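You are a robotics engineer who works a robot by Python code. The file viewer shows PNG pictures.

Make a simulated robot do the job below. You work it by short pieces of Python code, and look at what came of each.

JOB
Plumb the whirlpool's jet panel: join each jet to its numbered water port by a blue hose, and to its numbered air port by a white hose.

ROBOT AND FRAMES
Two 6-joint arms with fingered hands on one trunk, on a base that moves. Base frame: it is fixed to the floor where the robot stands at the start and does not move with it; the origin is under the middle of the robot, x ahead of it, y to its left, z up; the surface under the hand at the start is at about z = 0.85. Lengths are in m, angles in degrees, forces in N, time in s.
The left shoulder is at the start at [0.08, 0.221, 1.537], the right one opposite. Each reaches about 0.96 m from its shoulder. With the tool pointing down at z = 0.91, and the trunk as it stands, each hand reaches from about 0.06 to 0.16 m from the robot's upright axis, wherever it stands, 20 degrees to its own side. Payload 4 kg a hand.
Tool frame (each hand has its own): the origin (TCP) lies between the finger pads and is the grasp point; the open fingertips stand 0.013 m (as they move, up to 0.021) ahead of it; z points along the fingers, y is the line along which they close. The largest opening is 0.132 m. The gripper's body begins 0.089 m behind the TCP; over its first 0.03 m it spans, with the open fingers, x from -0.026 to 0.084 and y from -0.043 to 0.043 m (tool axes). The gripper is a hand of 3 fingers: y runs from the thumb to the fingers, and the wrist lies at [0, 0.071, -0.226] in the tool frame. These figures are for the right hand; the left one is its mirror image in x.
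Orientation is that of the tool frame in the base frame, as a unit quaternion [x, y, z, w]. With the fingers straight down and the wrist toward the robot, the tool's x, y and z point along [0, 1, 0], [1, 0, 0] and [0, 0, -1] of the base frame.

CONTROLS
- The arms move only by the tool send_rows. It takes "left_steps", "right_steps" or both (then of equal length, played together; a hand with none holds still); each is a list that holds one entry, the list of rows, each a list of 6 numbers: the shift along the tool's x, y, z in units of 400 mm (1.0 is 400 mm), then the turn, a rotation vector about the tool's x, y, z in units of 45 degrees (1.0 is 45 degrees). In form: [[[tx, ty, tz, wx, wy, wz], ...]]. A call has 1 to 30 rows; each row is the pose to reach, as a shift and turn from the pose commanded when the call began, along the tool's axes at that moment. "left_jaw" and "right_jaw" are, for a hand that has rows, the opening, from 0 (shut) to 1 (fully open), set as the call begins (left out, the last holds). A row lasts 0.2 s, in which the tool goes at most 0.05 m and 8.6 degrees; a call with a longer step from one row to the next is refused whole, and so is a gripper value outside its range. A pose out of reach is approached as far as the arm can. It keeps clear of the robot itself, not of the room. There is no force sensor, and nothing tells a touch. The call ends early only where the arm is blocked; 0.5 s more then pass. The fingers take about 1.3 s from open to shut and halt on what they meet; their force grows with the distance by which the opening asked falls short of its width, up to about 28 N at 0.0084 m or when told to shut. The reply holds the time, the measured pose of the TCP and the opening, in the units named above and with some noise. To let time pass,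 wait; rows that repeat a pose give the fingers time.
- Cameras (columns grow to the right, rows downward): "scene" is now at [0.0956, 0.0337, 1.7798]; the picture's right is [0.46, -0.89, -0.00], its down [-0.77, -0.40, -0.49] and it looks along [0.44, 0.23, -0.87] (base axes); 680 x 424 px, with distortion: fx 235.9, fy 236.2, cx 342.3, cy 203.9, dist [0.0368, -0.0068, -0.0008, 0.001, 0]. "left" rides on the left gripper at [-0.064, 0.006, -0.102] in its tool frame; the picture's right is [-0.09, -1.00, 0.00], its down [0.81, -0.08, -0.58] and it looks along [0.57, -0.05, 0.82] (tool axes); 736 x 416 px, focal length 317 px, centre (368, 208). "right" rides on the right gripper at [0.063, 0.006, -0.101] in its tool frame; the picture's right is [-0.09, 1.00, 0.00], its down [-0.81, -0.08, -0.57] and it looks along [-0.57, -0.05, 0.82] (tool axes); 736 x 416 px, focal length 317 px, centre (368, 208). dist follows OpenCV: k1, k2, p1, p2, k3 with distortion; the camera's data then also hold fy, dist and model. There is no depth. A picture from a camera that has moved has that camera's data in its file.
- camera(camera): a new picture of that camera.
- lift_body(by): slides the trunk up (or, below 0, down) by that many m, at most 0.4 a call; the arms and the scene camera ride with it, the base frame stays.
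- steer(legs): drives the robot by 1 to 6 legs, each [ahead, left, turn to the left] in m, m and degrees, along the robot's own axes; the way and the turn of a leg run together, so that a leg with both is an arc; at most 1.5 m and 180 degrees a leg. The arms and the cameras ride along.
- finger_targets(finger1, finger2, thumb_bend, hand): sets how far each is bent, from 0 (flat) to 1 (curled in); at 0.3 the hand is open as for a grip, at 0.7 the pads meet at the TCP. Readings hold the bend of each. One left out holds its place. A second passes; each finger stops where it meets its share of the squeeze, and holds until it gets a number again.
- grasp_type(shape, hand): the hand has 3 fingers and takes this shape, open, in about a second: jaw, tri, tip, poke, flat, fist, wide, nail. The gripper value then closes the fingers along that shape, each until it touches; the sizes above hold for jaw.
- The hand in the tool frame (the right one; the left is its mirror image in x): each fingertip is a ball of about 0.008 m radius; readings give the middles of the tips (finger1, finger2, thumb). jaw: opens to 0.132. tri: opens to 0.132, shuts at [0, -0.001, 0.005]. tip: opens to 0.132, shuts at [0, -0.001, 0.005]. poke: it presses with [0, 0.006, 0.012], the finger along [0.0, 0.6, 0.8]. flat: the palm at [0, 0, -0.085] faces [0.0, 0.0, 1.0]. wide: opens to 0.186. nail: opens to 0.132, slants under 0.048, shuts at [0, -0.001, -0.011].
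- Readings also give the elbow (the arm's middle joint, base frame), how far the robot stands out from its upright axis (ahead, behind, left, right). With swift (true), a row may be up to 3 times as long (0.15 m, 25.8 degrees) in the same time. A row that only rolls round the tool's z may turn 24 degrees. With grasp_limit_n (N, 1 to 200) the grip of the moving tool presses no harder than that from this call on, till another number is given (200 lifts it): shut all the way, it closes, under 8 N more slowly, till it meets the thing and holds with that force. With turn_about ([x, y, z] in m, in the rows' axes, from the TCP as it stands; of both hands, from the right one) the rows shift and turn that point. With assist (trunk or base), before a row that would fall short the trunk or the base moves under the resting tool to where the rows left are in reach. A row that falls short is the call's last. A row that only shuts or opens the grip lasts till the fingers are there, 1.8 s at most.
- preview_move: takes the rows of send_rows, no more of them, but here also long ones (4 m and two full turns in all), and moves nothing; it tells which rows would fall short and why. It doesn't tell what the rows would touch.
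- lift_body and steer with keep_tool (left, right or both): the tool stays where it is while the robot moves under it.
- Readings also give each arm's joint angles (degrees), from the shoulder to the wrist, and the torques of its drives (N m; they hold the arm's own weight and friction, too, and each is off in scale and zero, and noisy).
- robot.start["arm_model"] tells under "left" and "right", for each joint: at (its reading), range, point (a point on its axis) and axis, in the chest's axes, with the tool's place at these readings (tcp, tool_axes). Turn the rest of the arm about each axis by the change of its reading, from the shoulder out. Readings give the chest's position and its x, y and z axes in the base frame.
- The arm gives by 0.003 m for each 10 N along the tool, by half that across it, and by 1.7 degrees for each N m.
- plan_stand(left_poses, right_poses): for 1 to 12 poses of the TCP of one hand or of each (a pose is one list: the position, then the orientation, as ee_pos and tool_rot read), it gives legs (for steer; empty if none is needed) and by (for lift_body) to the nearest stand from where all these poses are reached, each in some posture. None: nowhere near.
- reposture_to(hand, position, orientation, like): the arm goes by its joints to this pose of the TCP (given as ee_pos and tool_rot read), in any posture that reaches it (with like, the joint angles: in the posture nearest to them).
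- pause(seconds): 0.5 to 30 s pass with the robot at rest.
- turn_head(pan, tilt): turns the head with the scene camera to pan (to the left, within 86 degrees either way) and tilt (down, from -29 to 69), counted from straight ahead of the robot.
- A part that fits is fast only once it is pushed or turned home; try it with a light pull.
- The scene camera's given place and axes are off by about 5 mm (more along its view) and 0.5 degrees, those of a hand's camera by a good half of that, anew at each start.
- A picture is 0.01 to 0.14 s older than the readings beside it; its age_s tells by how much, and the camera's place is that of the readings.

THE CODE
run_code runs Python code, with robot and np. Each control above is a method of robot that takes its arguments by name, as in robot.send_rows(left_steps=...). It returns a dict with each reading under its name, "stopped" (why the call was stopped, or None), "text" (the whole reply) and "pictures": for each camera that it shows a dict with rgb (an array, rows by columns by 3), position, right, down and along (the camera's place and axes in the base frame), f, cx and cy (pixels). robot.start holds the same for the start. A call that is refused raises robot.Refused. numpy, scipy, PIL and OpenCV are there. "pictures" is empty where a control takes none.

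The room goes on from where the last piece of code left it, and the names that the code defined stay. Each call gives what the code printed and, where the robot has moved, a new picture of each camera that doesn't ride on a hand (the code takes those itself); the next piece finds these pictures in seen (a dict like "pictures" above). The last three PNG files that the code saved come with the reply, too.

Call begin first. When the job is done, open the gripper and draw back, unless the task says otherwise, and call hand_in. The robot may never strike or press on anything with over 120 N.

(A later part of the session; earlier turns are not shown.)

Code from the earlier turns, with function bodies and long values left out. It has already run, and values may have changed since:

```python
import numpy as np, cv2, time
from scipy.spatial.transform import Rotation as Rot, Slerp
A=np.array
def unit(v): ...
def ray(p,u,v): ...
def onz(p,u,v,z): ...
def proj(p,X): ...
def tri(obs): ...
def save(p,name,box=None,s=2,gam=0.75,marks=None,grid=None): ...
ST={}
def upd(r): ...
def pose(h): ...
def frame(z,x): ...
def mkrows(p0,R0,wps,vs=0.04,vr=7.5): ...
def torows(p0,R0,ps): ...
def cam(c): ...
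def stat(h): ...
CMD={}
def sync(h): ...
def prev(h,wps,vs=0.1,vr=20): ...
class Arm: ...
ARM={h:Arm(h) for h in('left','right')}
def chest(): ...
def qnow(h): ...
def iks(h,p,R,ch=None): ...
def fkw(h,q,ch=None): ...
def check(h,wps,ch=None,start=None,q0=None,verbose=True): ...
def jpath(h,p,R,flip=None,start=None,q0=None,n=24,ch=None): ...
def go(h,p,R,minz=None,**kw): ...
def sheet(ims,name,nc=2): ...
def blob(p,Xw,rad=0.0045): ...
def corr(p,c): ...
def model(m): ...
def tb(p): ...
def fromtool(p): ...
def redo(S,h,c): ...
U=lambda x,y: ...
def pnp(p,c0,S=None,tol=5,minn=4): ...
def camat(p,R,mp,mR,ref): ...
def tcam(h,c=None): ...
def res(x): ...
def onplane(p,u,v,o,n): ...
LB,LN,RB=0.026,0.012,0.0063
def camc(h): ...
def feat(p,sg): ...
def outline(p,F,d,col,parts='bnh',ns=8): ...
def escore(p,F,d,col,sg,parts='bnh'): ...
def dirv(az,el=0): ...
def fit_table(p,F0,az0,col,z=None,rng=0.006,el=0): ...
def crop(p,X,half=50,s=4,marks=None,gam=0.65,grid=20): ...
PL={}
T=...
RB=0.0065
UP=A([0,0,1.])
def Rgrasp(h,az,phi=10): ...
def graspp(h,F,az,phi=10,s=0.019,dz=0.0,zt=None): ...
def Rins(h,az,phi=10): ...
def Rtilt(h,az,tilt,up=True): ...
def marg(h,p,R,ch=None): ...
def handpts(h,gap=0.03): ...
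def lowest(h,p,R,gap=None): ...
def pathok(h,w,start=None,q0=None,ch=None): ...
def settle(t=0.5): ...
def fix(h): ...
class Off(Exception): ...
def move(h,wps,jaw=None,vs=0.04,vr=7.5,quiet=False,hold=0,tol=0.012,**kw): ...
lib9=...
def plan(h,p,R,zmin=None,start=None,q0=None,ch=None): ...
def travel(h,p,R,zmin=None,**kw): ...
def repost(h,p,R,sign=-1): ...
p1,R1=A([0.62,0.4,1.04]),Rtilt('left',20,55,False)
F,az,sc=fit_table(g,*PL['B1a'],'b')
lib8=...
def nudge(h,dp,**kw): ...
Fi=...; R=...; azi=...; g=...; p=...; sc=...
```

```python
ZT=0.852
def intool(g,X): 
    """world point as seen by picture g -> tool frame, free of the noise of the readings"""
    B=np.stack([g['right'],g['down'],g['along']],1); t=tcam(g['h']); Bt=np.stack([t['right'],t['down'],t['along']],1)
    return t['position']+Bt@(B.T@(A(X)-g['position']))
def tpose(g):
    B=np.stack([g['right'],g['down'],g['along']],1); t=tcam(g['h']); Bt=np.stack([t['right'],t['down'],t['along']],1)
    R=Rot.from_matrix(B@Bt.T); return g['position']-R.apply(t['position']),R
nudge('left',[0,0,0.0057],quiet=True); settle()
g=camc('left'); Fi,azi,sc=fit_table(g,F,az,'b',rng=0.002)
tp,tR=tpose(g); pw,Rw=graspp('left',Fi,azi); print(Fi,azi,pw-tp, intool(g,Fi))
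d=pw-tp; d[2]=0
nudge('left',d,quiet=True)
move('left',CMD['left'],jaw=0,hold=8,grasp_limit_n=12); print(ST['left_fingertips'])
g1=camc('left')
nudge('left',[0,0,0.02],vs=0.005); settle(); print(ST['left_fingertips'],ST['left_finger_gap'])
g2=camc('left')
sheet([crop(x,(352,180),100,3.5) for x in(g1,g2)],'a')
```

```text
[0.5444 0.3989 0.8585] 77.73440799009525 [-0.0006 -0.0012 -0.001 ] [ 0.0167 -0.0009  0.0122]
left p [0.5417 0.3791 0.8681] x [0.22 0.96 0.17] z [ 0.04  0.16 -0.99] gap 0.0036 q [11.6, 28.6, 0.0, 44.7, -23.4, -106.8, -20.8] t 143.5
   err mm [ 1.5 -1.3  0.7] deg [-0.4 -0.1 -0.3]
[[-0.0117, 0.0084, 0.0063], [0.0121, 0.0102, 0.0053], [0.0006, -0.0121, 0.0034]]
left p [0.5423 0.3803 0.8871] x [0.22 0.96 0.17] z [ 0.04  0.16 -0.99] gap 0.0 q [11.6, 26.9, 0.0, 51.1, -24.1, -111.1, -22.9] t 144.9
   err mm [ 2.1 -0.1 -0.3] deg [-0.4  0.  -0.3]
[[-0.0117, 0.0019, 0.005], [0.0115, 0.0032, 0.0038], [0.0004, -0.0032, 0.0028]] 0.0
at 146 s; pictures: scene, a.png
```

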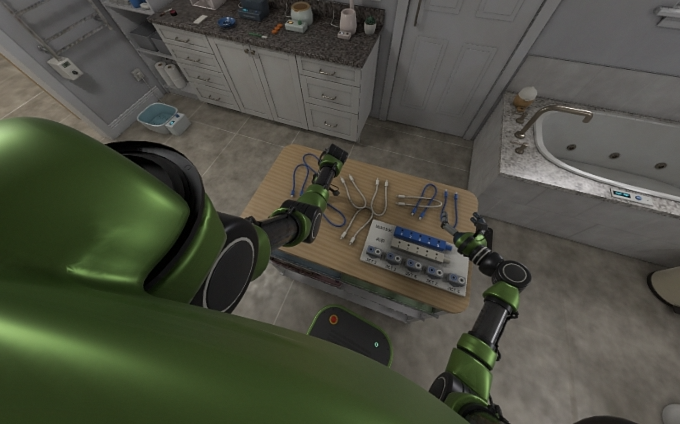

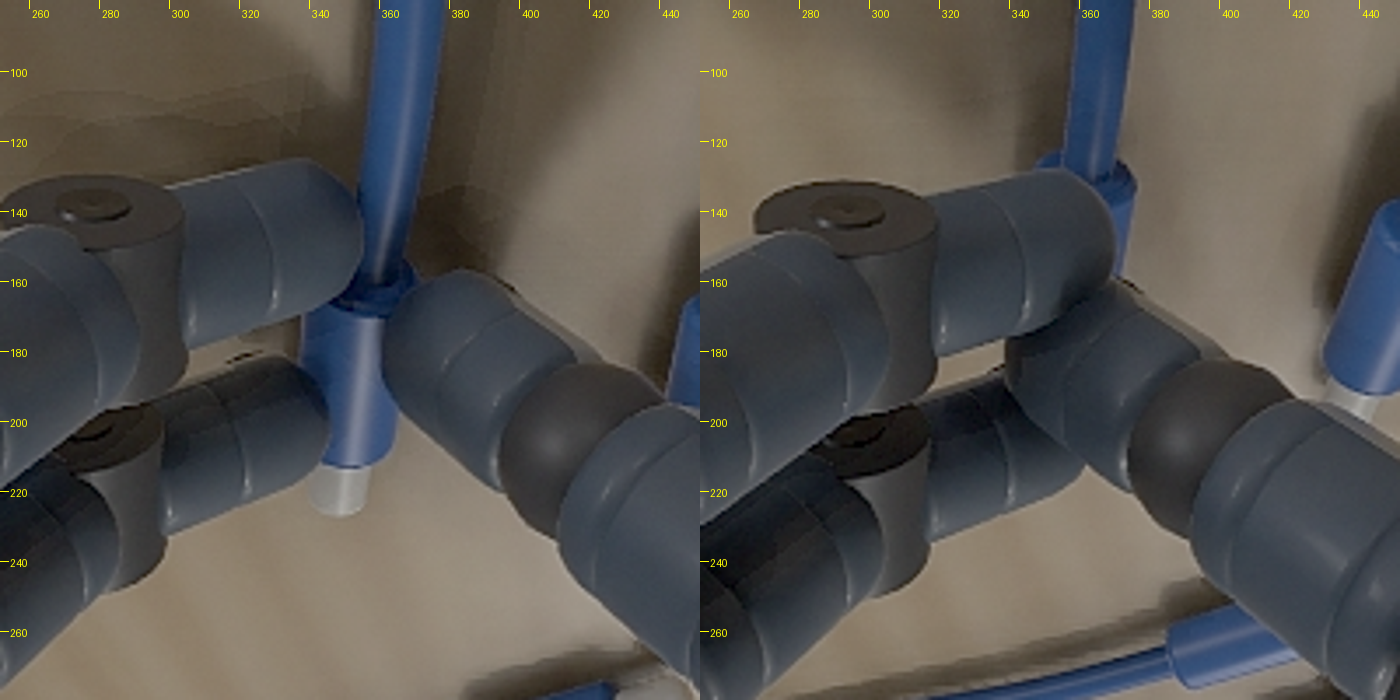

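```python
def Rgrasp(h,az,phi=4,roll=2.3): return Rtilt(h,az,phi,up=False)*Rot.from_euler('x',-roll,degrees=True)
print(Rgrasp('left',0,0).apply([[0,.0145,.005],[0,-.0145,.0038]]))
def graspp(h,F,az,phi=4,s=0.020,dz=0.0,zt=None):
    R=Rgrasp(h,az,phi); M=A(F)-dirv(az)*s; M[2]=(ZT if zt is None else zt)+0.008+0.012*abs(np.sin(np.radians(phi)))+dz
    return M-R.apply([0,-0.0004,0.0044]),R
move('left',CMD['left'],jaw=0.2,hold=4,quiet=True)
p,R=graspp('left',Fi,azi,dz=0.012); print(marg('left',p,R)); move('left',(p,R)); settle()
g=camc('left'); Fi,azi,sc=fit_table(g,Fi,azi,'b',rng=0.004); print(Fi,azi,sc)
crop(g,Fi,110,4,outline(g,Fi,dirv(azi),'b')[0]).save('a.png')
```

```text
[[ 0.     -0.0147 -0.0044]
 [ 0.      0.0143 -0.0044]]
6.848955224774556
left p [0.5425 0.3795 0.8773] x [0.22 0.97 0.07] z [ 0.05  0.06 -1.  ] gap 0.0265 q [14.0, 27.7, 0.0, 48.9, -19.9, -109.1, -26.2] t 148.3
   err mm [2.2 0.5 0.1] deg [-0.1  0.1 -0.3]
[0.5437 0.4007 0.8585] 74.9403318555962 0.735225703168128
at 149 s; pictures: scene, a.png
```

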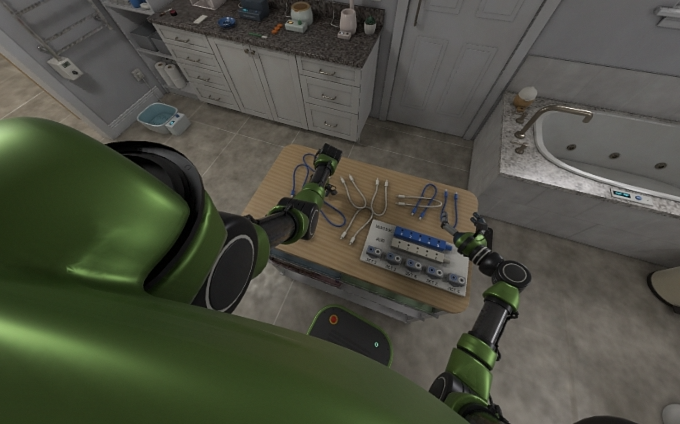

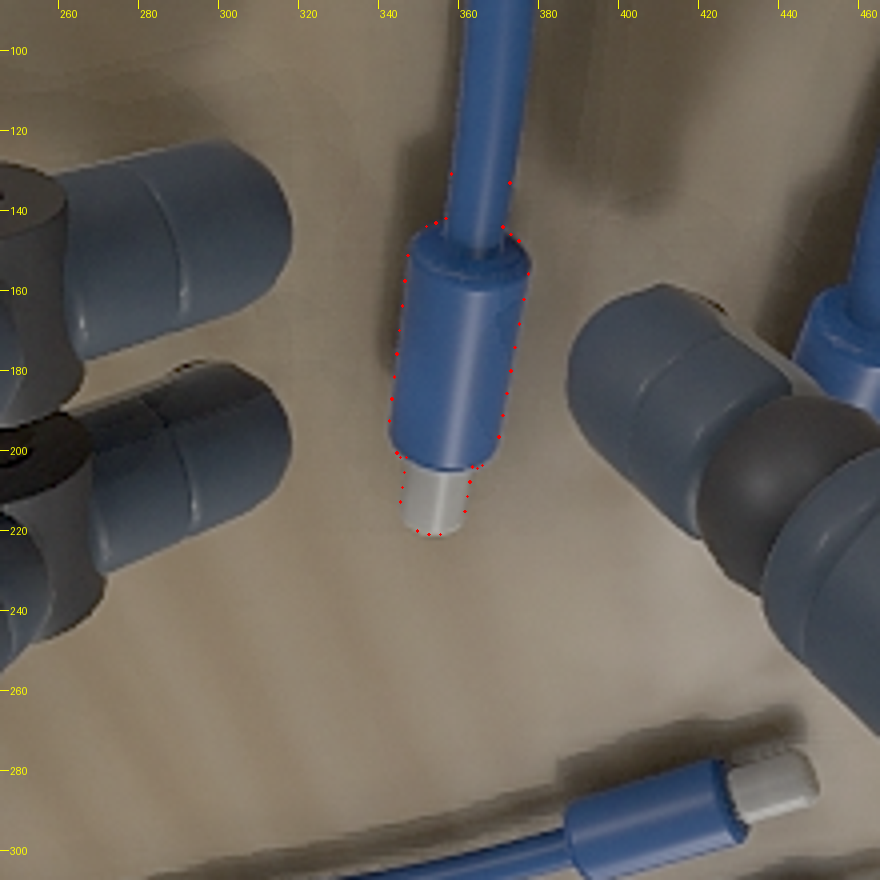

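```python
def relmove(h,g,pw,Rw,**kw):
    """move so that the tool, as located by picture g, comes to pw,Rw"""
    tp,tR=tpose(g); p0,R0=CMD[h]
    return move(h,(p0+R0.apply(tR.inv().apply(pw-tp)),R0*(tR.inv()*Rw)),**kw)
t0=A(ST['left_joint torques'])
pw,Rw=graspp('left',Fi,azi,dz=-0.001); relmove('left',g,pw,Rw,vs=0.005); settle(); print(t0,ST['left_joint torques'],ST['left_fingertips'])
g0=camc('left')
move('left',CMD['left'],jaw=0,hold=8,grasp_limit_n=8); print(ST['left_fingertips'],ST['left_joint torques'])
g1=camc('left')
nudge('left',[0,0,0.02],vs=0.005); settle(); print(ST['left_fingertips'],ST['left_finger_gap'])
g2=camc('left')
sheet([crop(x,(352,180),80,3) for x in(g0,g1,g2)],'a',3)
```

```text
left p [0.5388 0.3804 0.8661] x [0.26 0.96 0.07] z [ 0.06  0.06 -1.  ] gap 0.0267 q [14.0, 28.1, 0.0, 46.0, -21.1, -105.7, -27.8] t 149.9
   err mm [ 0.4 -0.8  3. ] deg [-0.1  0.1 -0.4]
[ 0.44 16.7  -0.36  6.62 -0.2  -0.37  0.05] [0.93, 14.44, -0.49, 5.25, -0.23, 0.22, 0.16] [[-0.0119, 0.0215, 0.0051], [0.012, 0.021, 0.0053], [-0.0003, -0.0211, 0.0042]]
left p [0.5407 0.3813 0.8655] x [0.26 0.96 0.07] z [ 0.06  0.06 -1.  ] gap 0.004 q [14.0, 28.2, 0.0, 45.9, -21.1, -105.7, -27.8] t 153.2
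   err mm [2.3 0.1 2.4] deg [-0.1  0.1 -0.3]
[[-0.0125, 0.0083, 0.0063], [0.012, 0.0103, 0.0055], [-0.0005, -0.0116, 0.0035]] [0.09, 14.7, -0.64, 5.03, 0.08, 0.27, 0.04]
left p [0.5382 0.3804 0.8825] x [0.26 0.96 0.07] z [ 0.06  0.06 -1.  ] gap 0.0032 q [14.1, 26.3, 0.0, 52.2, -21.6, -109.7, -29.4] t 154.6
   err mm [-0.2 -0.8 -0.6] deg [-0.1  0.1 -0.3]
[[-0.0125, 0.0084, 0.0061], [0.0118, 0.0109, 0.0056], [-0.0005, -0.0116, 0.0035]] 0.0032
at 156 s; pictures: scene, a.png
```

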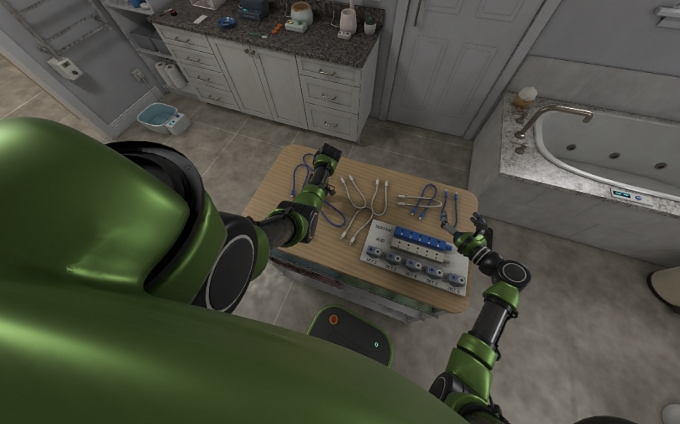

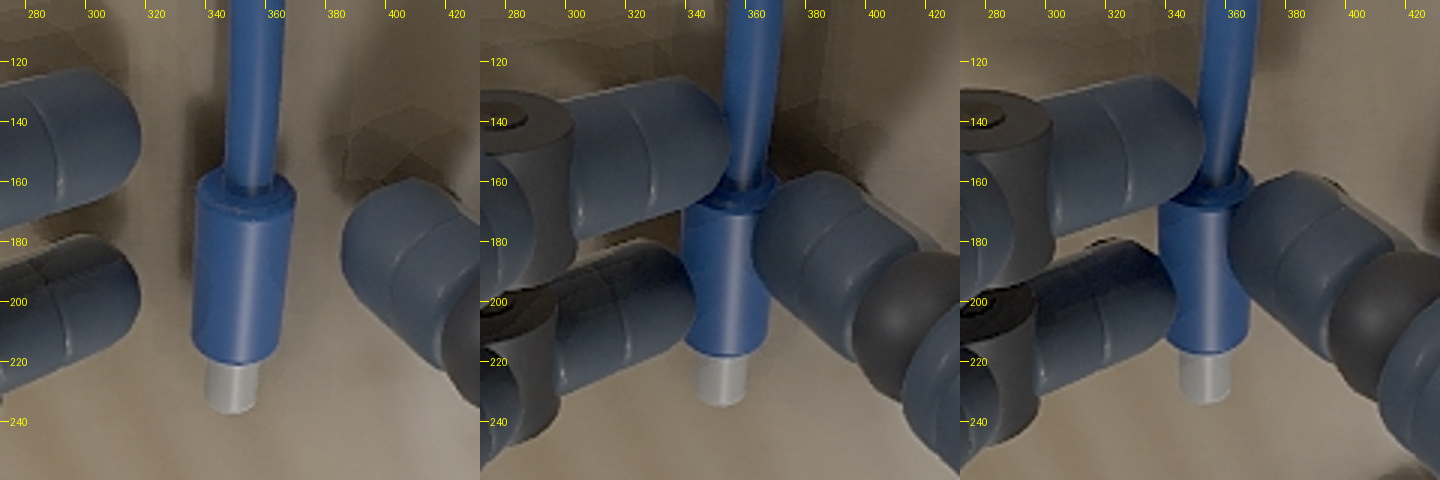

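```python
fix('left')
def Rins(h,az,phi=4,roll=0): return Rtilt(h,az,90-phi,True)
travel('left',[0.56,0.30,0.96],Rins('left',-45),zmin=0.875,vs=0.03,vr=6); settle()
print(ST['left_fingertips'])
g=camc('left'); save(g,'a',s=1.5,gam=0.65)
def lookat(h,C,T,roll=0):
    """tool pose that puts the camera of h at C looking at T, picture upright"""
    al=unit(A(T)-A(C)); rt=unit(np.cross(al,UP)); B=Rot.from_matrix(np.stack([rt,np.cross(al,rt),al],1))*Rot.from_euler('z',roll,degrees=True)
    t=tcam(h); Bt=Rot.from_matrix(np.stack([t['right'],t['down'],t['along']],1)); R=B*Bt.inv()
    return A(C)-R.apply(t['position']),R
T=pose('left')[0]
for azv,el,D in[(45,20,.24),(60,20,.24),(45,30,.24),(30,25,.24)]:
    p,R=lookat('right',T-dirv(azv,-el)*D,T); print(azv,el,p,marg('right',p,R),lowest('right',p,R))
```

```text
Traceback (most recent call last):
  File "code34", line 4, in <module>
    travel('left',[0.56,0.30,0.96],Rins('left',-45),zmin=0.875,vs=0.03,vr=6); settle()
    ~~~~~~^^^^^^^^^^^^^^^^^^^^^^^^^^^^^^^^^^^^^^^^^^^^^^^^^^^^^^^^^^^^^^^^^^
Exception: no path: margin -99 step 0
at 156 s; pictures: none, as the robot has not moved
```

```python
for P in([0.56,0.30,0.96],[0.56,0.2,0.96],[0.56,0.1,0.96]):
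    print(P,[(az,round(marg('left',P,Rins('left',az)))) for az in range(-60,46,15)])
print(qnow('left'))
for P,az in (([0.56,0.30,0.96],-15),([0.56,0.30,0.96],0),([0.56,0.2,0.96],-30)):
    b=plan('left',P,Rins('left',az),0.875); print(b[2:],[ (q.round(0),m) for q,m in iks('left',P,Rins('left',az))])
```

```text
[0.56, 0.3, 0.96] [(-60, -99), (-45, -99), (-30, 11), (-15, 25), (0, 44), (15, 54), (30, 46), (45, 58)]
[0.56, 0.2, 0.96] [(-60, -99), (-45, 8), (-30, 21), (-15, 39), (0, 56), (15, 38), (30, 56), (45, 62)]
[0.56, 0.1, 0.96] [(-60, 8), (-45, 19), (-30, 35), (-15, 56), (0, 39), (15, 57), (30, 62), (45, 56)]
[  14.1   26.3   52.2  -21.6 -109.7  -29.4]
(np.float64(3.3998540719937296), np.float64(3.717198130538918), array([ 36.3368,   3.815 ,  58.9122,  86.6564, -89.8669, -24.6608]), 0) [(array([ 36.,   4.,  59., -93.,  90., 155.]), np.float64(16.669399286644932)), (array([ 36.,   4.,  59.,  87., -90., -25.]), np.float64(25.13311693356964))]
(np.float64(5.060986473183718), np.float64(3.40389758753588), array([ 30.6329,  -4.7331,  68.5094,  95.9334, -71.3709, -24.0285]), 1) [(array([ 31.,  -5.,  69., -84.,  71., 156.]), np.float64(16.036930480065166)), (array([ 31.,  -5.,  69.,  96., -71., -24.]), np.float64(43.629149487496875))]
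(np.float64(2.421185492204117), np.float64(2.7775691003608927), array([ 25.7146,   4.9949,  57.4688,  84.638 , -93.729 , -25.2285]), 2) [(array([ 26.,   5.,  57., -95.,  94., 155.]), np.float64(17.237160437772616)), (array([ 26.,   5.,  57.,  85., -94., -25.]), np.float64(21.2709955432868))]
at 156 s; pictures: none, as the robot has not moved
```

```python
travel('left',[0.56,0.27,0.96],Rins('left',-10),zmin=0.875,vs=0.03,vr=6); settle()
print(ST['left_fingertips'])
g=camc('left'); save(g,'a',s=1.5,gam=0.65)
def lookat(h,C,T,roll=0):
    """tool pose that puts the camera of h at C looking at T, picture upright"""
    al=unit(A(T)-A(C)); rt=unit(np.cross(al,UP)); B=Rot.from_matrix(np.stack([rt,np.cross(al,rt),al],1))*Rot.from_euler('z',roll,degrees=True)
    t=tcam(h); Bt=Rot.from_matrix(np.stack([t['right'],t['down'],t['along']],1)); R=B*Bt.inv()
    return A(C)-R.apply(t['position']),R
T=pose('left')[0]
for azv,el,D in[(75,25,.26),(60,25,.26),(90,25,.26),(75,35,.26)]:
    p,R=lookat('right',T-dirv(azv,-el)*D,T); print(azv,el,p,marg('right',p,R),lowest('right',p,R))
```

```text
left p [0.5594 0.2702 0.9589] x [-0.07  0.01 -1.  ] z [ 0.98 -0.17 -0.07] gap 0.0004 q [30.3, -2.5, 0.0, 66.6, 91.5, -79.8, -23.2] t 164.5
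   err mm [-0.6  0.2 -1.1] deg [0.1 0.2 0.2]
[[-0.0112, 0.0031, 0.0046], [0.0118, 0.0036, 0.0034], [0.0007, -0.005, 0.002]]
75 25 [0.5339 0.1583 1.0187] -99 0.931675245589489
60 25 [0.5058 0.1687 1.0187] 34.5485382919191 0.9316752455894889
90 25 [0.5638 0.1555 1.0187] -99 0.931675245589489
75 35 [0.5371 0.17   1.0377] 20.342827538347933 0.9899888196161323
at 165 s; pictures: scene, a.png
```

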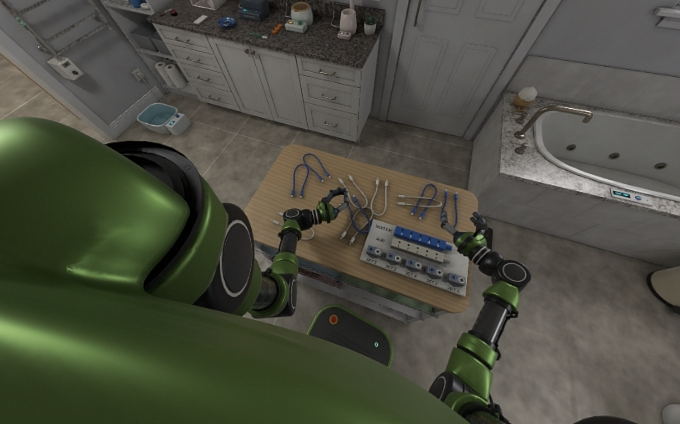

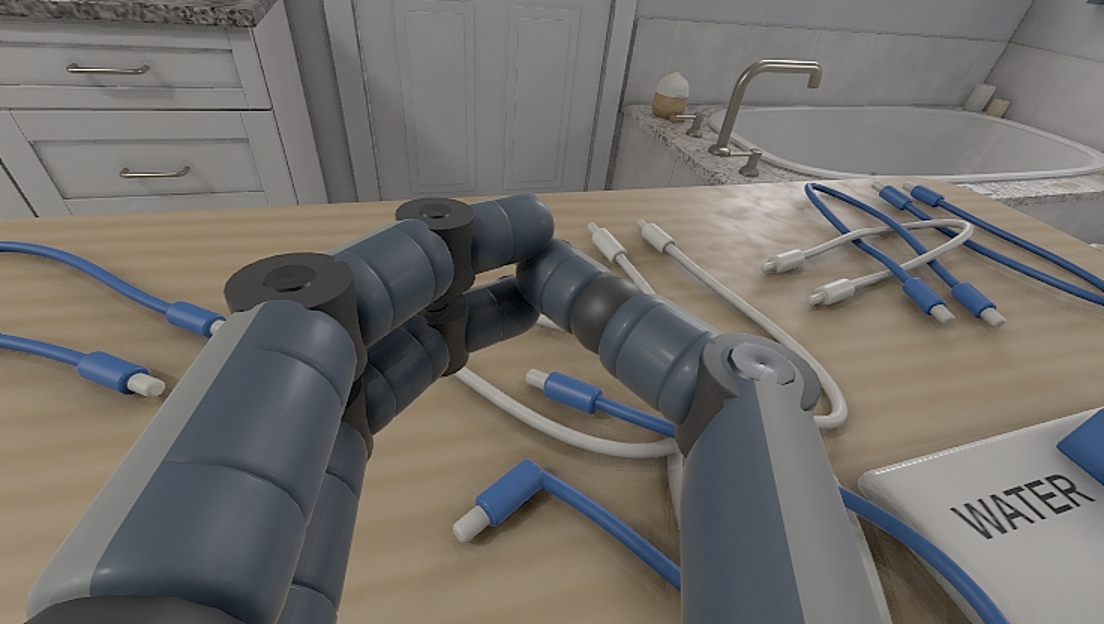

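```python
move('left',CMD['left'],jaw=1,hold=1,quiet=True)
travel('left',[0.53,0.2,1.0],Rtilt('left',0,35)); settle()
g=camc('left'); save(g,'a',s=2,gam=0.65,grid=50)
```

```text
left p [0.5305 0.2003 0.9989] x [-0.82 -0.   -0.58] z [ 0.58  0.01 -0.82] gap 0.132 q [8.8, -8.9, 0.0, 109.2, 45.9, -77.1, 67.2] t 169.3
   err mm [ 0.5  0.3 -1.1] deg [ 0.1 -0.2  0.3]
at 170 s; pictures: scene, a.png
```

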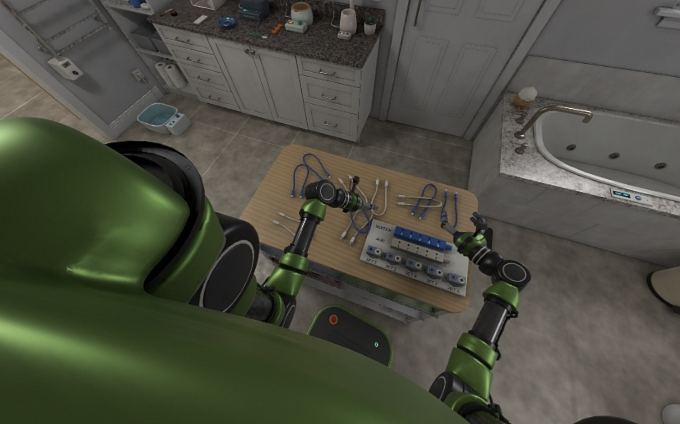

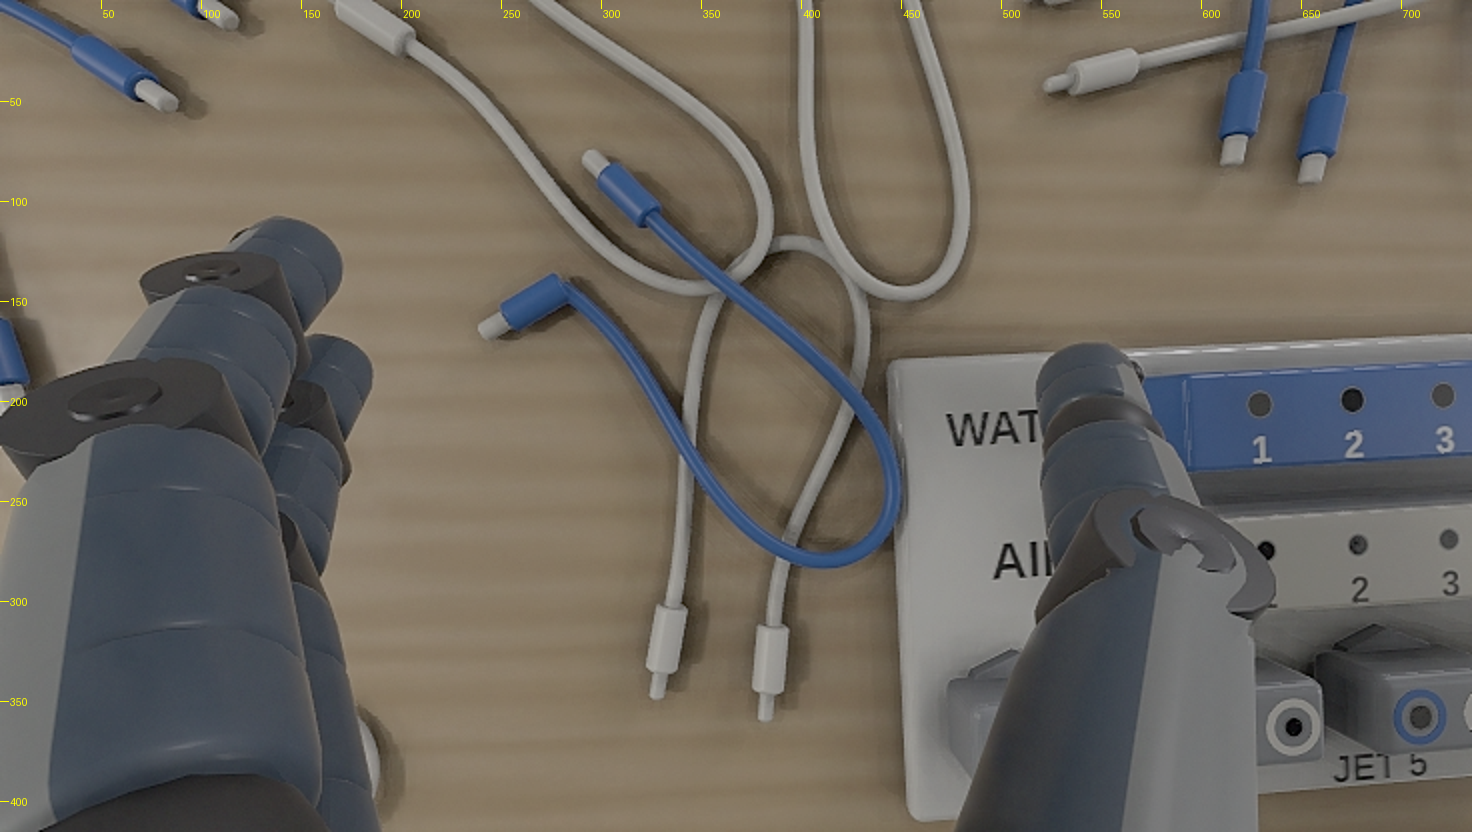

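```python
travel('left',[0.6,0.12,1.05],Rins('left',-10,phi=10),jaw=0.1); settle()
T=pose('left')[0]
best=[]
for azv in (0,20,40,60):
  for el in(70,80):
    p,R=lookat('right',T-dirv(azv,-el)*0.21,T); print(azv,el,p,round(marg('right',p,R)),lowest('right',p,R))
```

```text
left p [0.6003 0.1208 1.0491] x [-0.17  0.03 -0.98] z [ 0.97 -0.17 -0.18] gap 0.0197 q [1.4, -9.3, 0.0, 93.6, 84.8, -51.3, 5.1] t 171.8
   err mm [ 0.3  0.8 -0.9] deg [0.  0.1 0.1]
0 70 [0.5786 0.1166 1.1254] 43 1.108401376009528
0 80 [0.5922 0.1166 1.128 ] 45 1.1111370222287247
20 70 [0.5814 0.1094 1.1254] 42 1.108401376009528
20 80 [0.5942 0.1141 1.128 ] 41 1.1111370222287247
40 70 [0.5864 0.1036 1.1254] 34 1.108401376009528
40 80 [0.5969 0.1124 1.128 ] 26 1.1111370222287247
60 70 [0.5932 0.0999 1.1254] 15 1.108401376009528
60 80 [0.6    0.1117 1.128 ] 11 1.1111370222287247
at 172 s; pictures: scene
```

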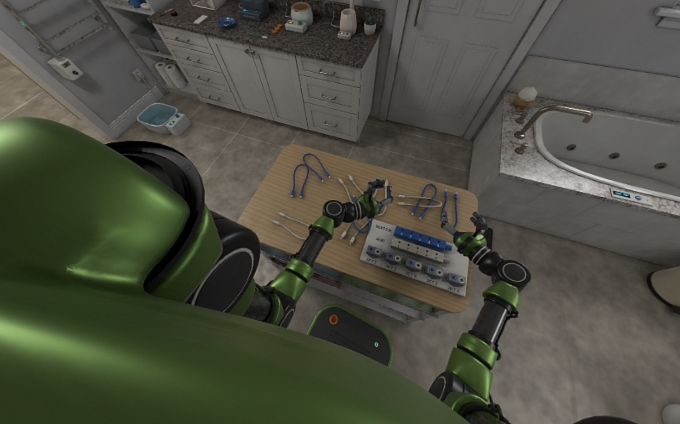

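```python
def armpts(h,p,R,gap=0.13,ch=None,sign=-1):
    P,r=handpts(h,gap); P=R.apply(P)+p
    so=[q for q,m in iks(h,p,R,ch) if q[4]*sign>0]
    if so:
        c,C=ch if ch is not None else chest(); pts=ARM[h].fk(so[0],True)[3]@C.T+c
        P=np.r_[P,np.linspace(pts[2],pts[4],7)]; r=np.r_[r,[.055]*7]
    return P,r
def clear(a,b): return (np.linalg.norm(a[0][:,None]-b[0][None],axis=2)-a[1][:,None]-b[1][None]).min()
def margc(h,p,R,ch=None,sign=-1):
    so=[m for q,m in iks(h,p,R,ch) if q[4]*sign>0]; return so[0] if so else -99
Rl=frame(dirv(0,-25),[0,1,0]); Pl=A([0.66,0.1,1.05]); print(margc('left',Pl,Rl),plan('left',Pl,Rl)[2:])
L=armpts('left',Pl,Rl,0.02); out=[]
for azv in(80,90,100):
  for roll in range(-180,180,30):
    p,R=lookat('right',Pl-dirv(azv,0)*0.19,Pl,roll); m=margc('right',p,R)
    if m>3: print(azv,roll,round(m),round(clear(L,armpts('right',p,R)),3),round(lowest('right',p,R),3))
```

```text
36.13039239255909 (np.float64(36.13039239255903), np.float64(4.327616603128519), array([-16.05  ,   6.738 ,  96.1326,  -6.7427, -78.8696,  15.9589]), 0)
80 -180 9 -0.007 1.02
80 -150 30 -0.011 1.016
80 -120 34 -0.002 1.0
80 90 11 0.022 0.919
80 120 13 0.022 0.983
80 150 49 0.022 0.997
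90 -150 16 -0.003 1.016
90 120 27 0.041 0.983
90 150 49 0.035 0.997
100 -180 5 0.022 1.02
100 120 35 0.042 0.983
100 150 52 0.045 0.997
at 172 s; pictures: none, as the robot has not moved
```

```python
travel('left',Pl,Rl,quiet=True)
p,R=lookat('right',Pl-dirv(90,0)*0.19,Pl,150)
travel('right',p+[0,-0.15,0],R,zmin=0.98,jaw=1,quiet=True); travel('right',p,R); settle()
ims=[]
for sh,j in(('jaw',0.2),('jaw',0.08),('nail',0.2),('nail',0.08)):
    if ST['left_shape']!=sh: upd(robot.grasp_type(shape=sh,hand='left'))
    move('left',CMD['left'],jaw=j,hold=8,quiet=True,grasp_limit_n=200); settle()
    g=camc('right'); tp,tR=pose('left'); tips=[tp+tR.apply(t) for t in ST['left_fingertips']]; print(ST['left_fingertips'])
    ims.append(crop(g,tp,70,5,[proj(g,t) for t in tips],gam=0.55))
sheet(ims,'a',2)
```

```text
right p [0.659  0.0403 1.0409] x [ 0.48 -0.57 -0.66] z [ 0.29  0.82 -0.5 ] gap 0.1312 q [-9.1, 12.9, 0.0, 72.5, 95.4, -32.3, 124.3] t 181.8
   err mm [-0.2 -0.4 -2. ] deg [-0.2  0.4 -0.2]
[[-0.0121, 0.0206, 0.006], [0.0119, 0.0212, 0.0064], [0.0003, -0.0212, 0.0038]]
[[-0.0122, 0.0126, 0.0047], [0.012, 0.013, 0.0051], [0.0001, -0.0132, 0.0044]]
[[-0.0121, 0.0208, -0.0102], [0.012, 0.0214, -0.01], [0.0001, -0.0231, -0.0114]]
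[[-0.0122, 0.0121, -0.0102], [0.0123, 0.0126, -0.0111], [0.0001, -0.0146, -0.0118]]
at 197 s; pictures: scene, a.png
```

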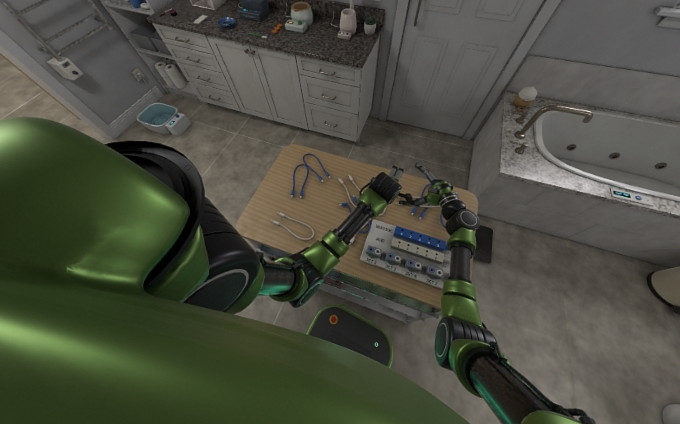

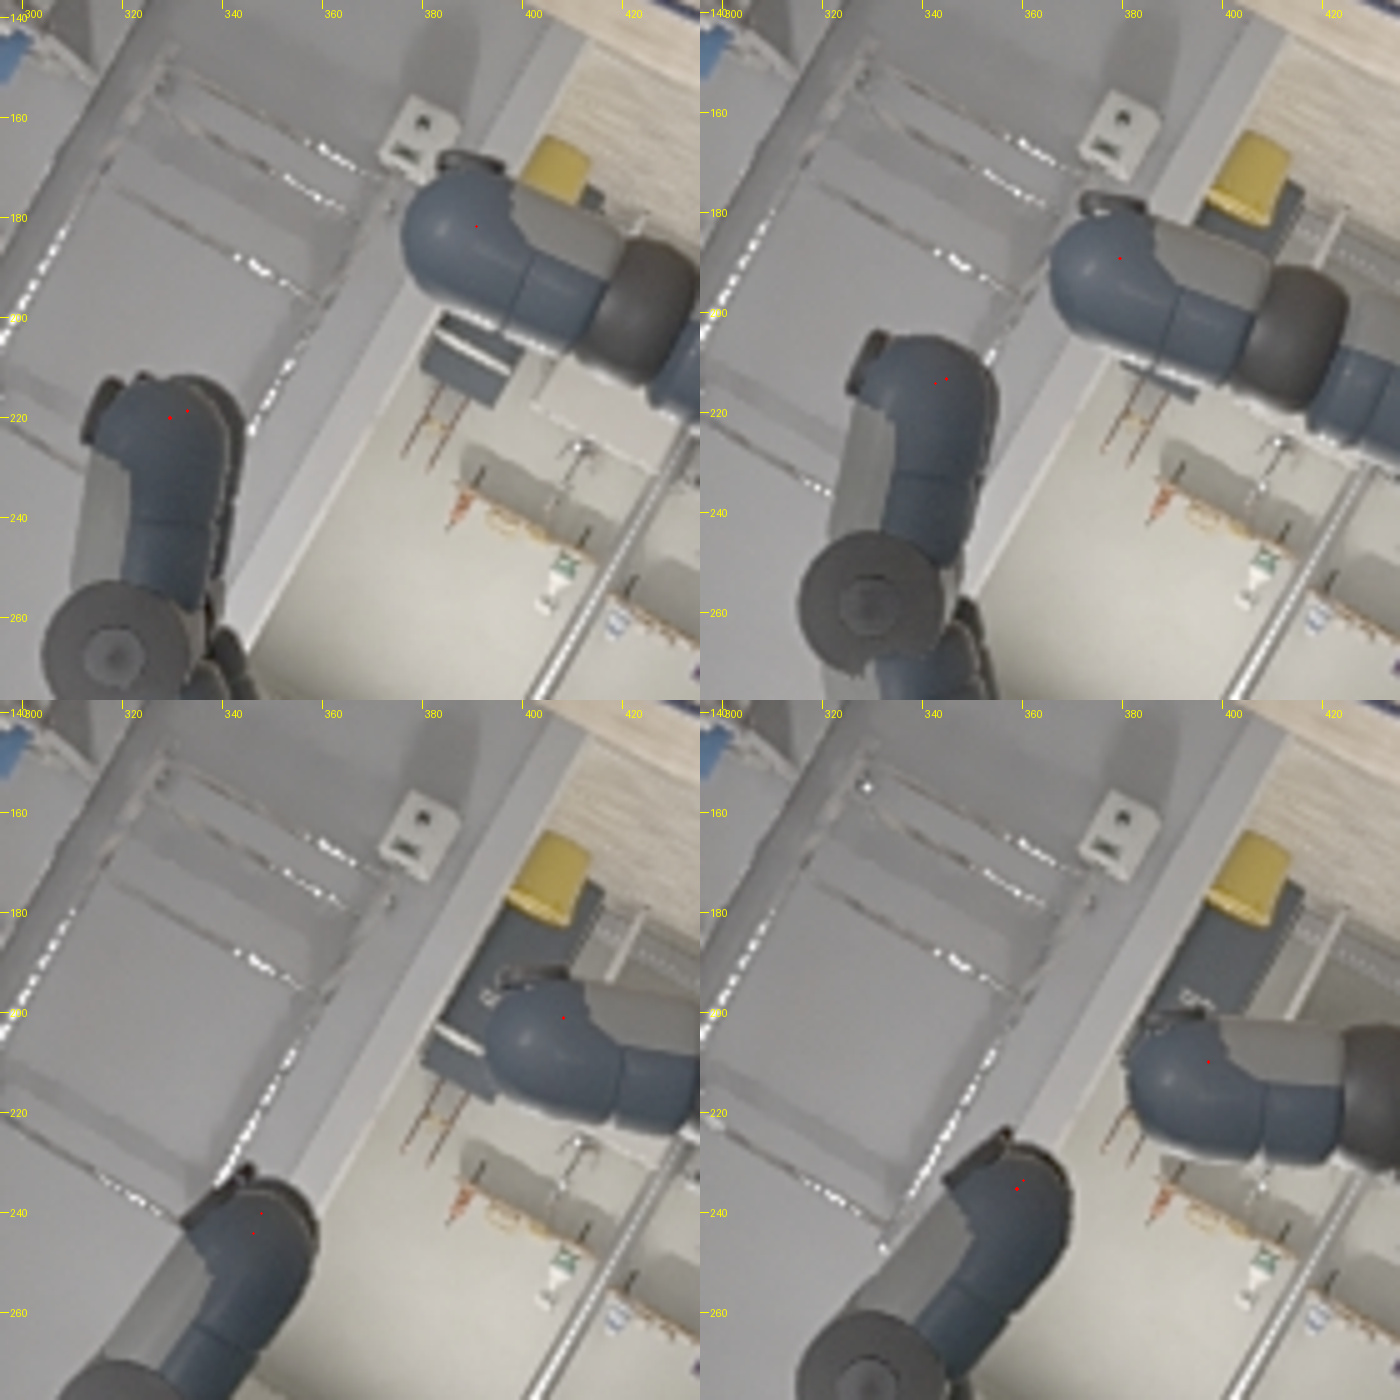

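```python
upd(robot.grasp_type(shape='jaw',hand='left')); move('left',CMD['left'],jaw=0.2,hold=1,quiet=True)
travel('right',CMD['right'][0]+[0,-0.2,0],CMD['right'][1],quiet=True)
def click(g,ut,ub,col,rng=0.002):
    T=onz(g,*ut,ZT+RB);B=onz(g,*ub,ZT+RB); d=unit(T-B); az=np.degrees(np.arctan2(d[1],d[0]))
    return fit_table(g,T-d*LN,az,col,rng=rng)[:2]
ZT=0.851
g=camc('left'); 
F0,az0=A([0.635,0.258,0.857]),52
p,R=graspp('left',F0,az0,phi=0,dz=0.05); print(margc('left',p,R))
p,R=graspp('left',F0,az0,phi=15,dz=0.05); print(margc('left',p,R))
travel('left',p,R,zmin=0.92); settle()
g=camc('left'); save(g,'a',s=1.5,grid=50,marks=[proj(g,F0)])
```

```text
12.162436549187419
9.866736745272831
left p [0.6238 0.242  0.9175] x [0.59 0.76 0.26] z [ 0.19  0.18 -0.97] gap 0.0265 q [-6.4, 31.1, 0.0, 49.2, -31.0, -106.2, -28.2] t 204.9
   err mm [1.6 0.8 1.1] deg [0.1 0.2 0.1]
at 205 s; pictures: scene, a.png
```

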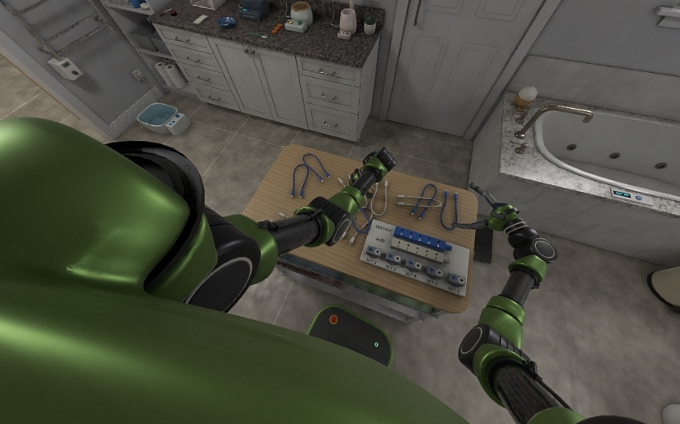

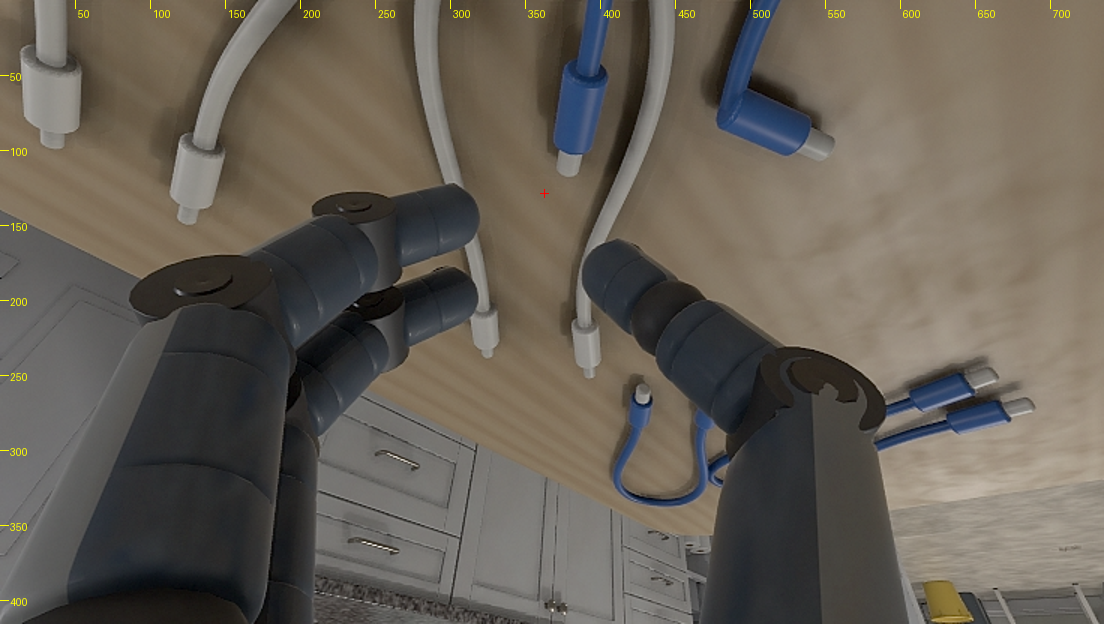

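```python
F,az=click(g,(553,97),(483,72),'b'); print(F,az)
p,R=graspp('left',F,az,phi=0,s=0.016,dz=0.02); print(margc('left',p,R),margc('left',p-[0,0,.02],R))
```

```text
[0.5528 0.2813 0.8575] 125.94985529707924
4.577186545243663 9.475633750080434
at 205 s; pictures: none, as the robot has not moved
```

```python
travel('left',p,R,zmin=0.885); settle()
g=camc('left'); F,az,sc=fit_table(g,F,az,'b',rng=0.004); print(F,az,sc)
ims=[crop(g,(352,170),80,3,outline(g,F,dirv(az),'b')[0])]
t0=A(ST['left_joint torques'])
pw,Rw=graspp('left',F,az,phi=0,s=0.016,dz=0.0); relmove('left',g,pw,Rw,vs=0.005); settle(); print(t0,ST['left_joint torques'],ST['left_fingertips'])
ims.append(crop(camc('left'),(352,170),80,3))
move('left',CMD['left'],jaw=0,hold=8,grasp_limit_n=8); print(ST['left_fingertips'],ST['left_joint torques'])
ims.append(crop(camc('left'),(352,170),80,3))
nudge('left',[0,0,0.025],vs=0.005); settle(); print(ST['left_fingertips'],ST['left_finger_gap'])
ims.append(crop(camc('left'),(352,170),80,3))
for i in range(2):
    settle(5); print(ST['left_fingertips']); ims.append(crop(camc('left'),(352,170),80,3))
sheet(ims,'a',3)
```

```text
left p [0.5638 0.2704 0.8834] x [-0.59  0.81  0.  ] z [ 0.03  0.02 -1.  ] gap 0.0265 q [9.2, 28.5, 0.0, 49.0, 17.4, -111.1, 28.2] t 208.2
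   err mm [ 1.5  1.9 -0. ] deg [-0.1  0.3  0.2]
[0.5541 0.2817 0.8575] 125.55364250674506 0.6794468908836796
left p [0.5635 0.2682 0.8644] x [-0.58  0.82  0.  ] z [ 0.03  0.03 -1.  ] gap 0.0269 q [8.8, 30.6, 0.0, 41.8, 16.5, -106.3, 26.4] t 210.2
   err mm [0.3 1.3 2.2] deg [ 0.1  0.2 -0.1]
[ 0.25 17.33 -0.45  6.66  0.24 -0.41 -0.04] [-0.23, 15.81, -0.5, 5.44, 0.43, 0.58, -0.17] [[-0.0126, 0.0212, 0.0052], [0.012, 0.0204, 0.0044], [-0.001, -0.0219, 0.0041]]
left p [0.5636 0.2679 0.8644] x [-0.58  0.82 -0.  ] z [ 0.03  0.02 -1.  ] gap 0.0082 q [8.7, 30.6, 0.0, 41.8, 16.6, -106.2, 26.5] t 213.6
   err mm [0.4 1.  2.2] deg [-0.1  0.1 -0.1]
[[-0.012, 0.0082, 0.0047], [0.012, 0.0099, 0.0058], [-0.0005, -0.0141, 0.0025]] [1.21, 15.41, -0.43, 5.56, -0.19, 0.21, 0.08]
left p [0.5636 0.2668 0.8868] x [-0.58  0.81 -0.  ] z [ 0.04  0.02 -1.  ] gap 0.0086 q [8.8, 28.1, 0.0, 50.2, 17.2, -111.6, 28.2] t 215.1
   err mm [ 0.4 -0.1 -0.4] deg [0. 0. 0.]
[[-0.0122, 0.0091, 0.0048], [0.012, 0.0099, 0.0058], [-0.0005, -0.0141, 0.0025]] 0.0086
[[-0.0122, 0.0091, 0.0048], [0.012, 0.0099, 0.0058], [-0.0005, -0.0141, 0.0025]]
[[-0.0122, 0.0091, 0.0048], [0.012, 0.0099, 0.0058], [-0.0005, -0.0141, 0.0025]]
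at 226 s; pictures: scene, a.png
```

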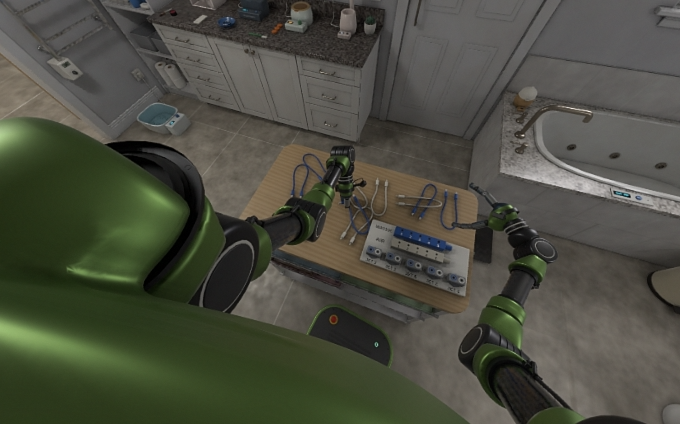

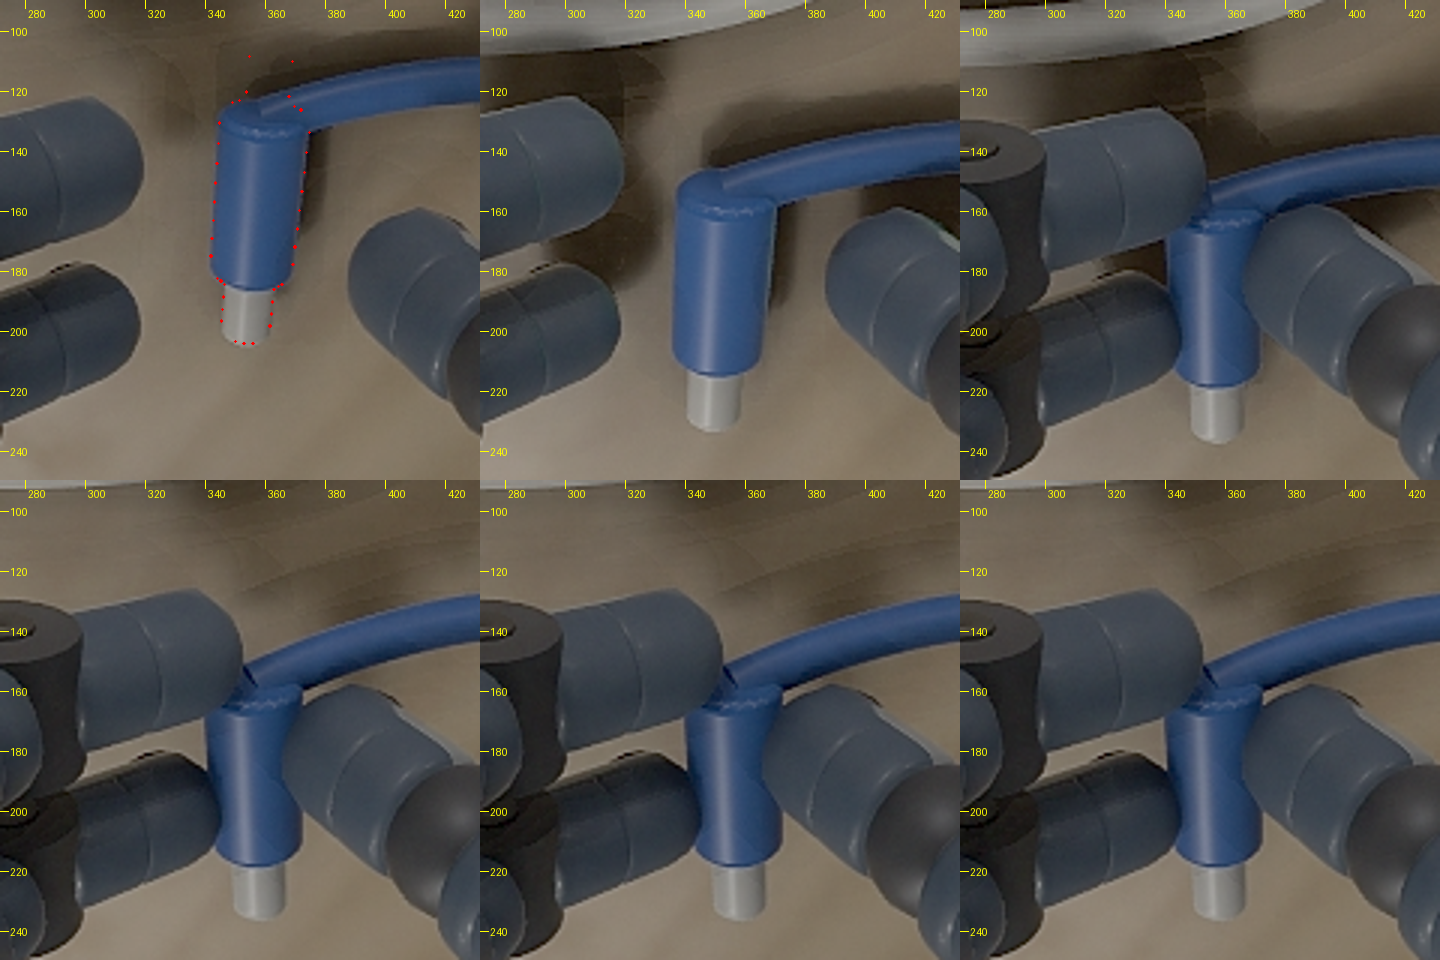

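```python
fix('left')
sc,w,mm,mj,q,k=plan('left',[0.56,0.25,0.95],Rins('left',-15,0),0.875); print(mm,mj,len(w))
ims=[]
n=len(w)
for a in range(4):
    move('left',w[a*n//4:(a+1)*n//4],vs=0.02,vr=5,quiet=True); settle(); print(ST['left_fingertips'],ST['left_finger_gap'])
    g=camc('left'); ims.append(save(g,None,s=1,gam=.65))
    if ST['left_finger_gap']<0.002: break
sheet(ims,'a',2)
```

```text
4.084009483288867 3.997095466004481 14
[[-0.0122, 0.0091, 0.0048], [0.012, 0.0099, 0.0058], [-0.0005, -0.0141, 0.0025]] 0.0086
[[-0.0122, 0.0091, 0.0048], [0.012, 0.0099, 0.0058], [-0.0005, -0.0141, 0.0025]] 0.0088
[[-0.0122, 0.0091, 0.0048], [0.012, 0.0099, 0.0058], [-0.0005, -0.0141, 0.0025]] 0.0088
[[-0.0122, 0.0091, 0.0048], [0.012, 0.0099, 0.0058], [-0.0005, -0.0141, 0.0025]] 0.0089
at 235 s; pictures: scene, a.png
```

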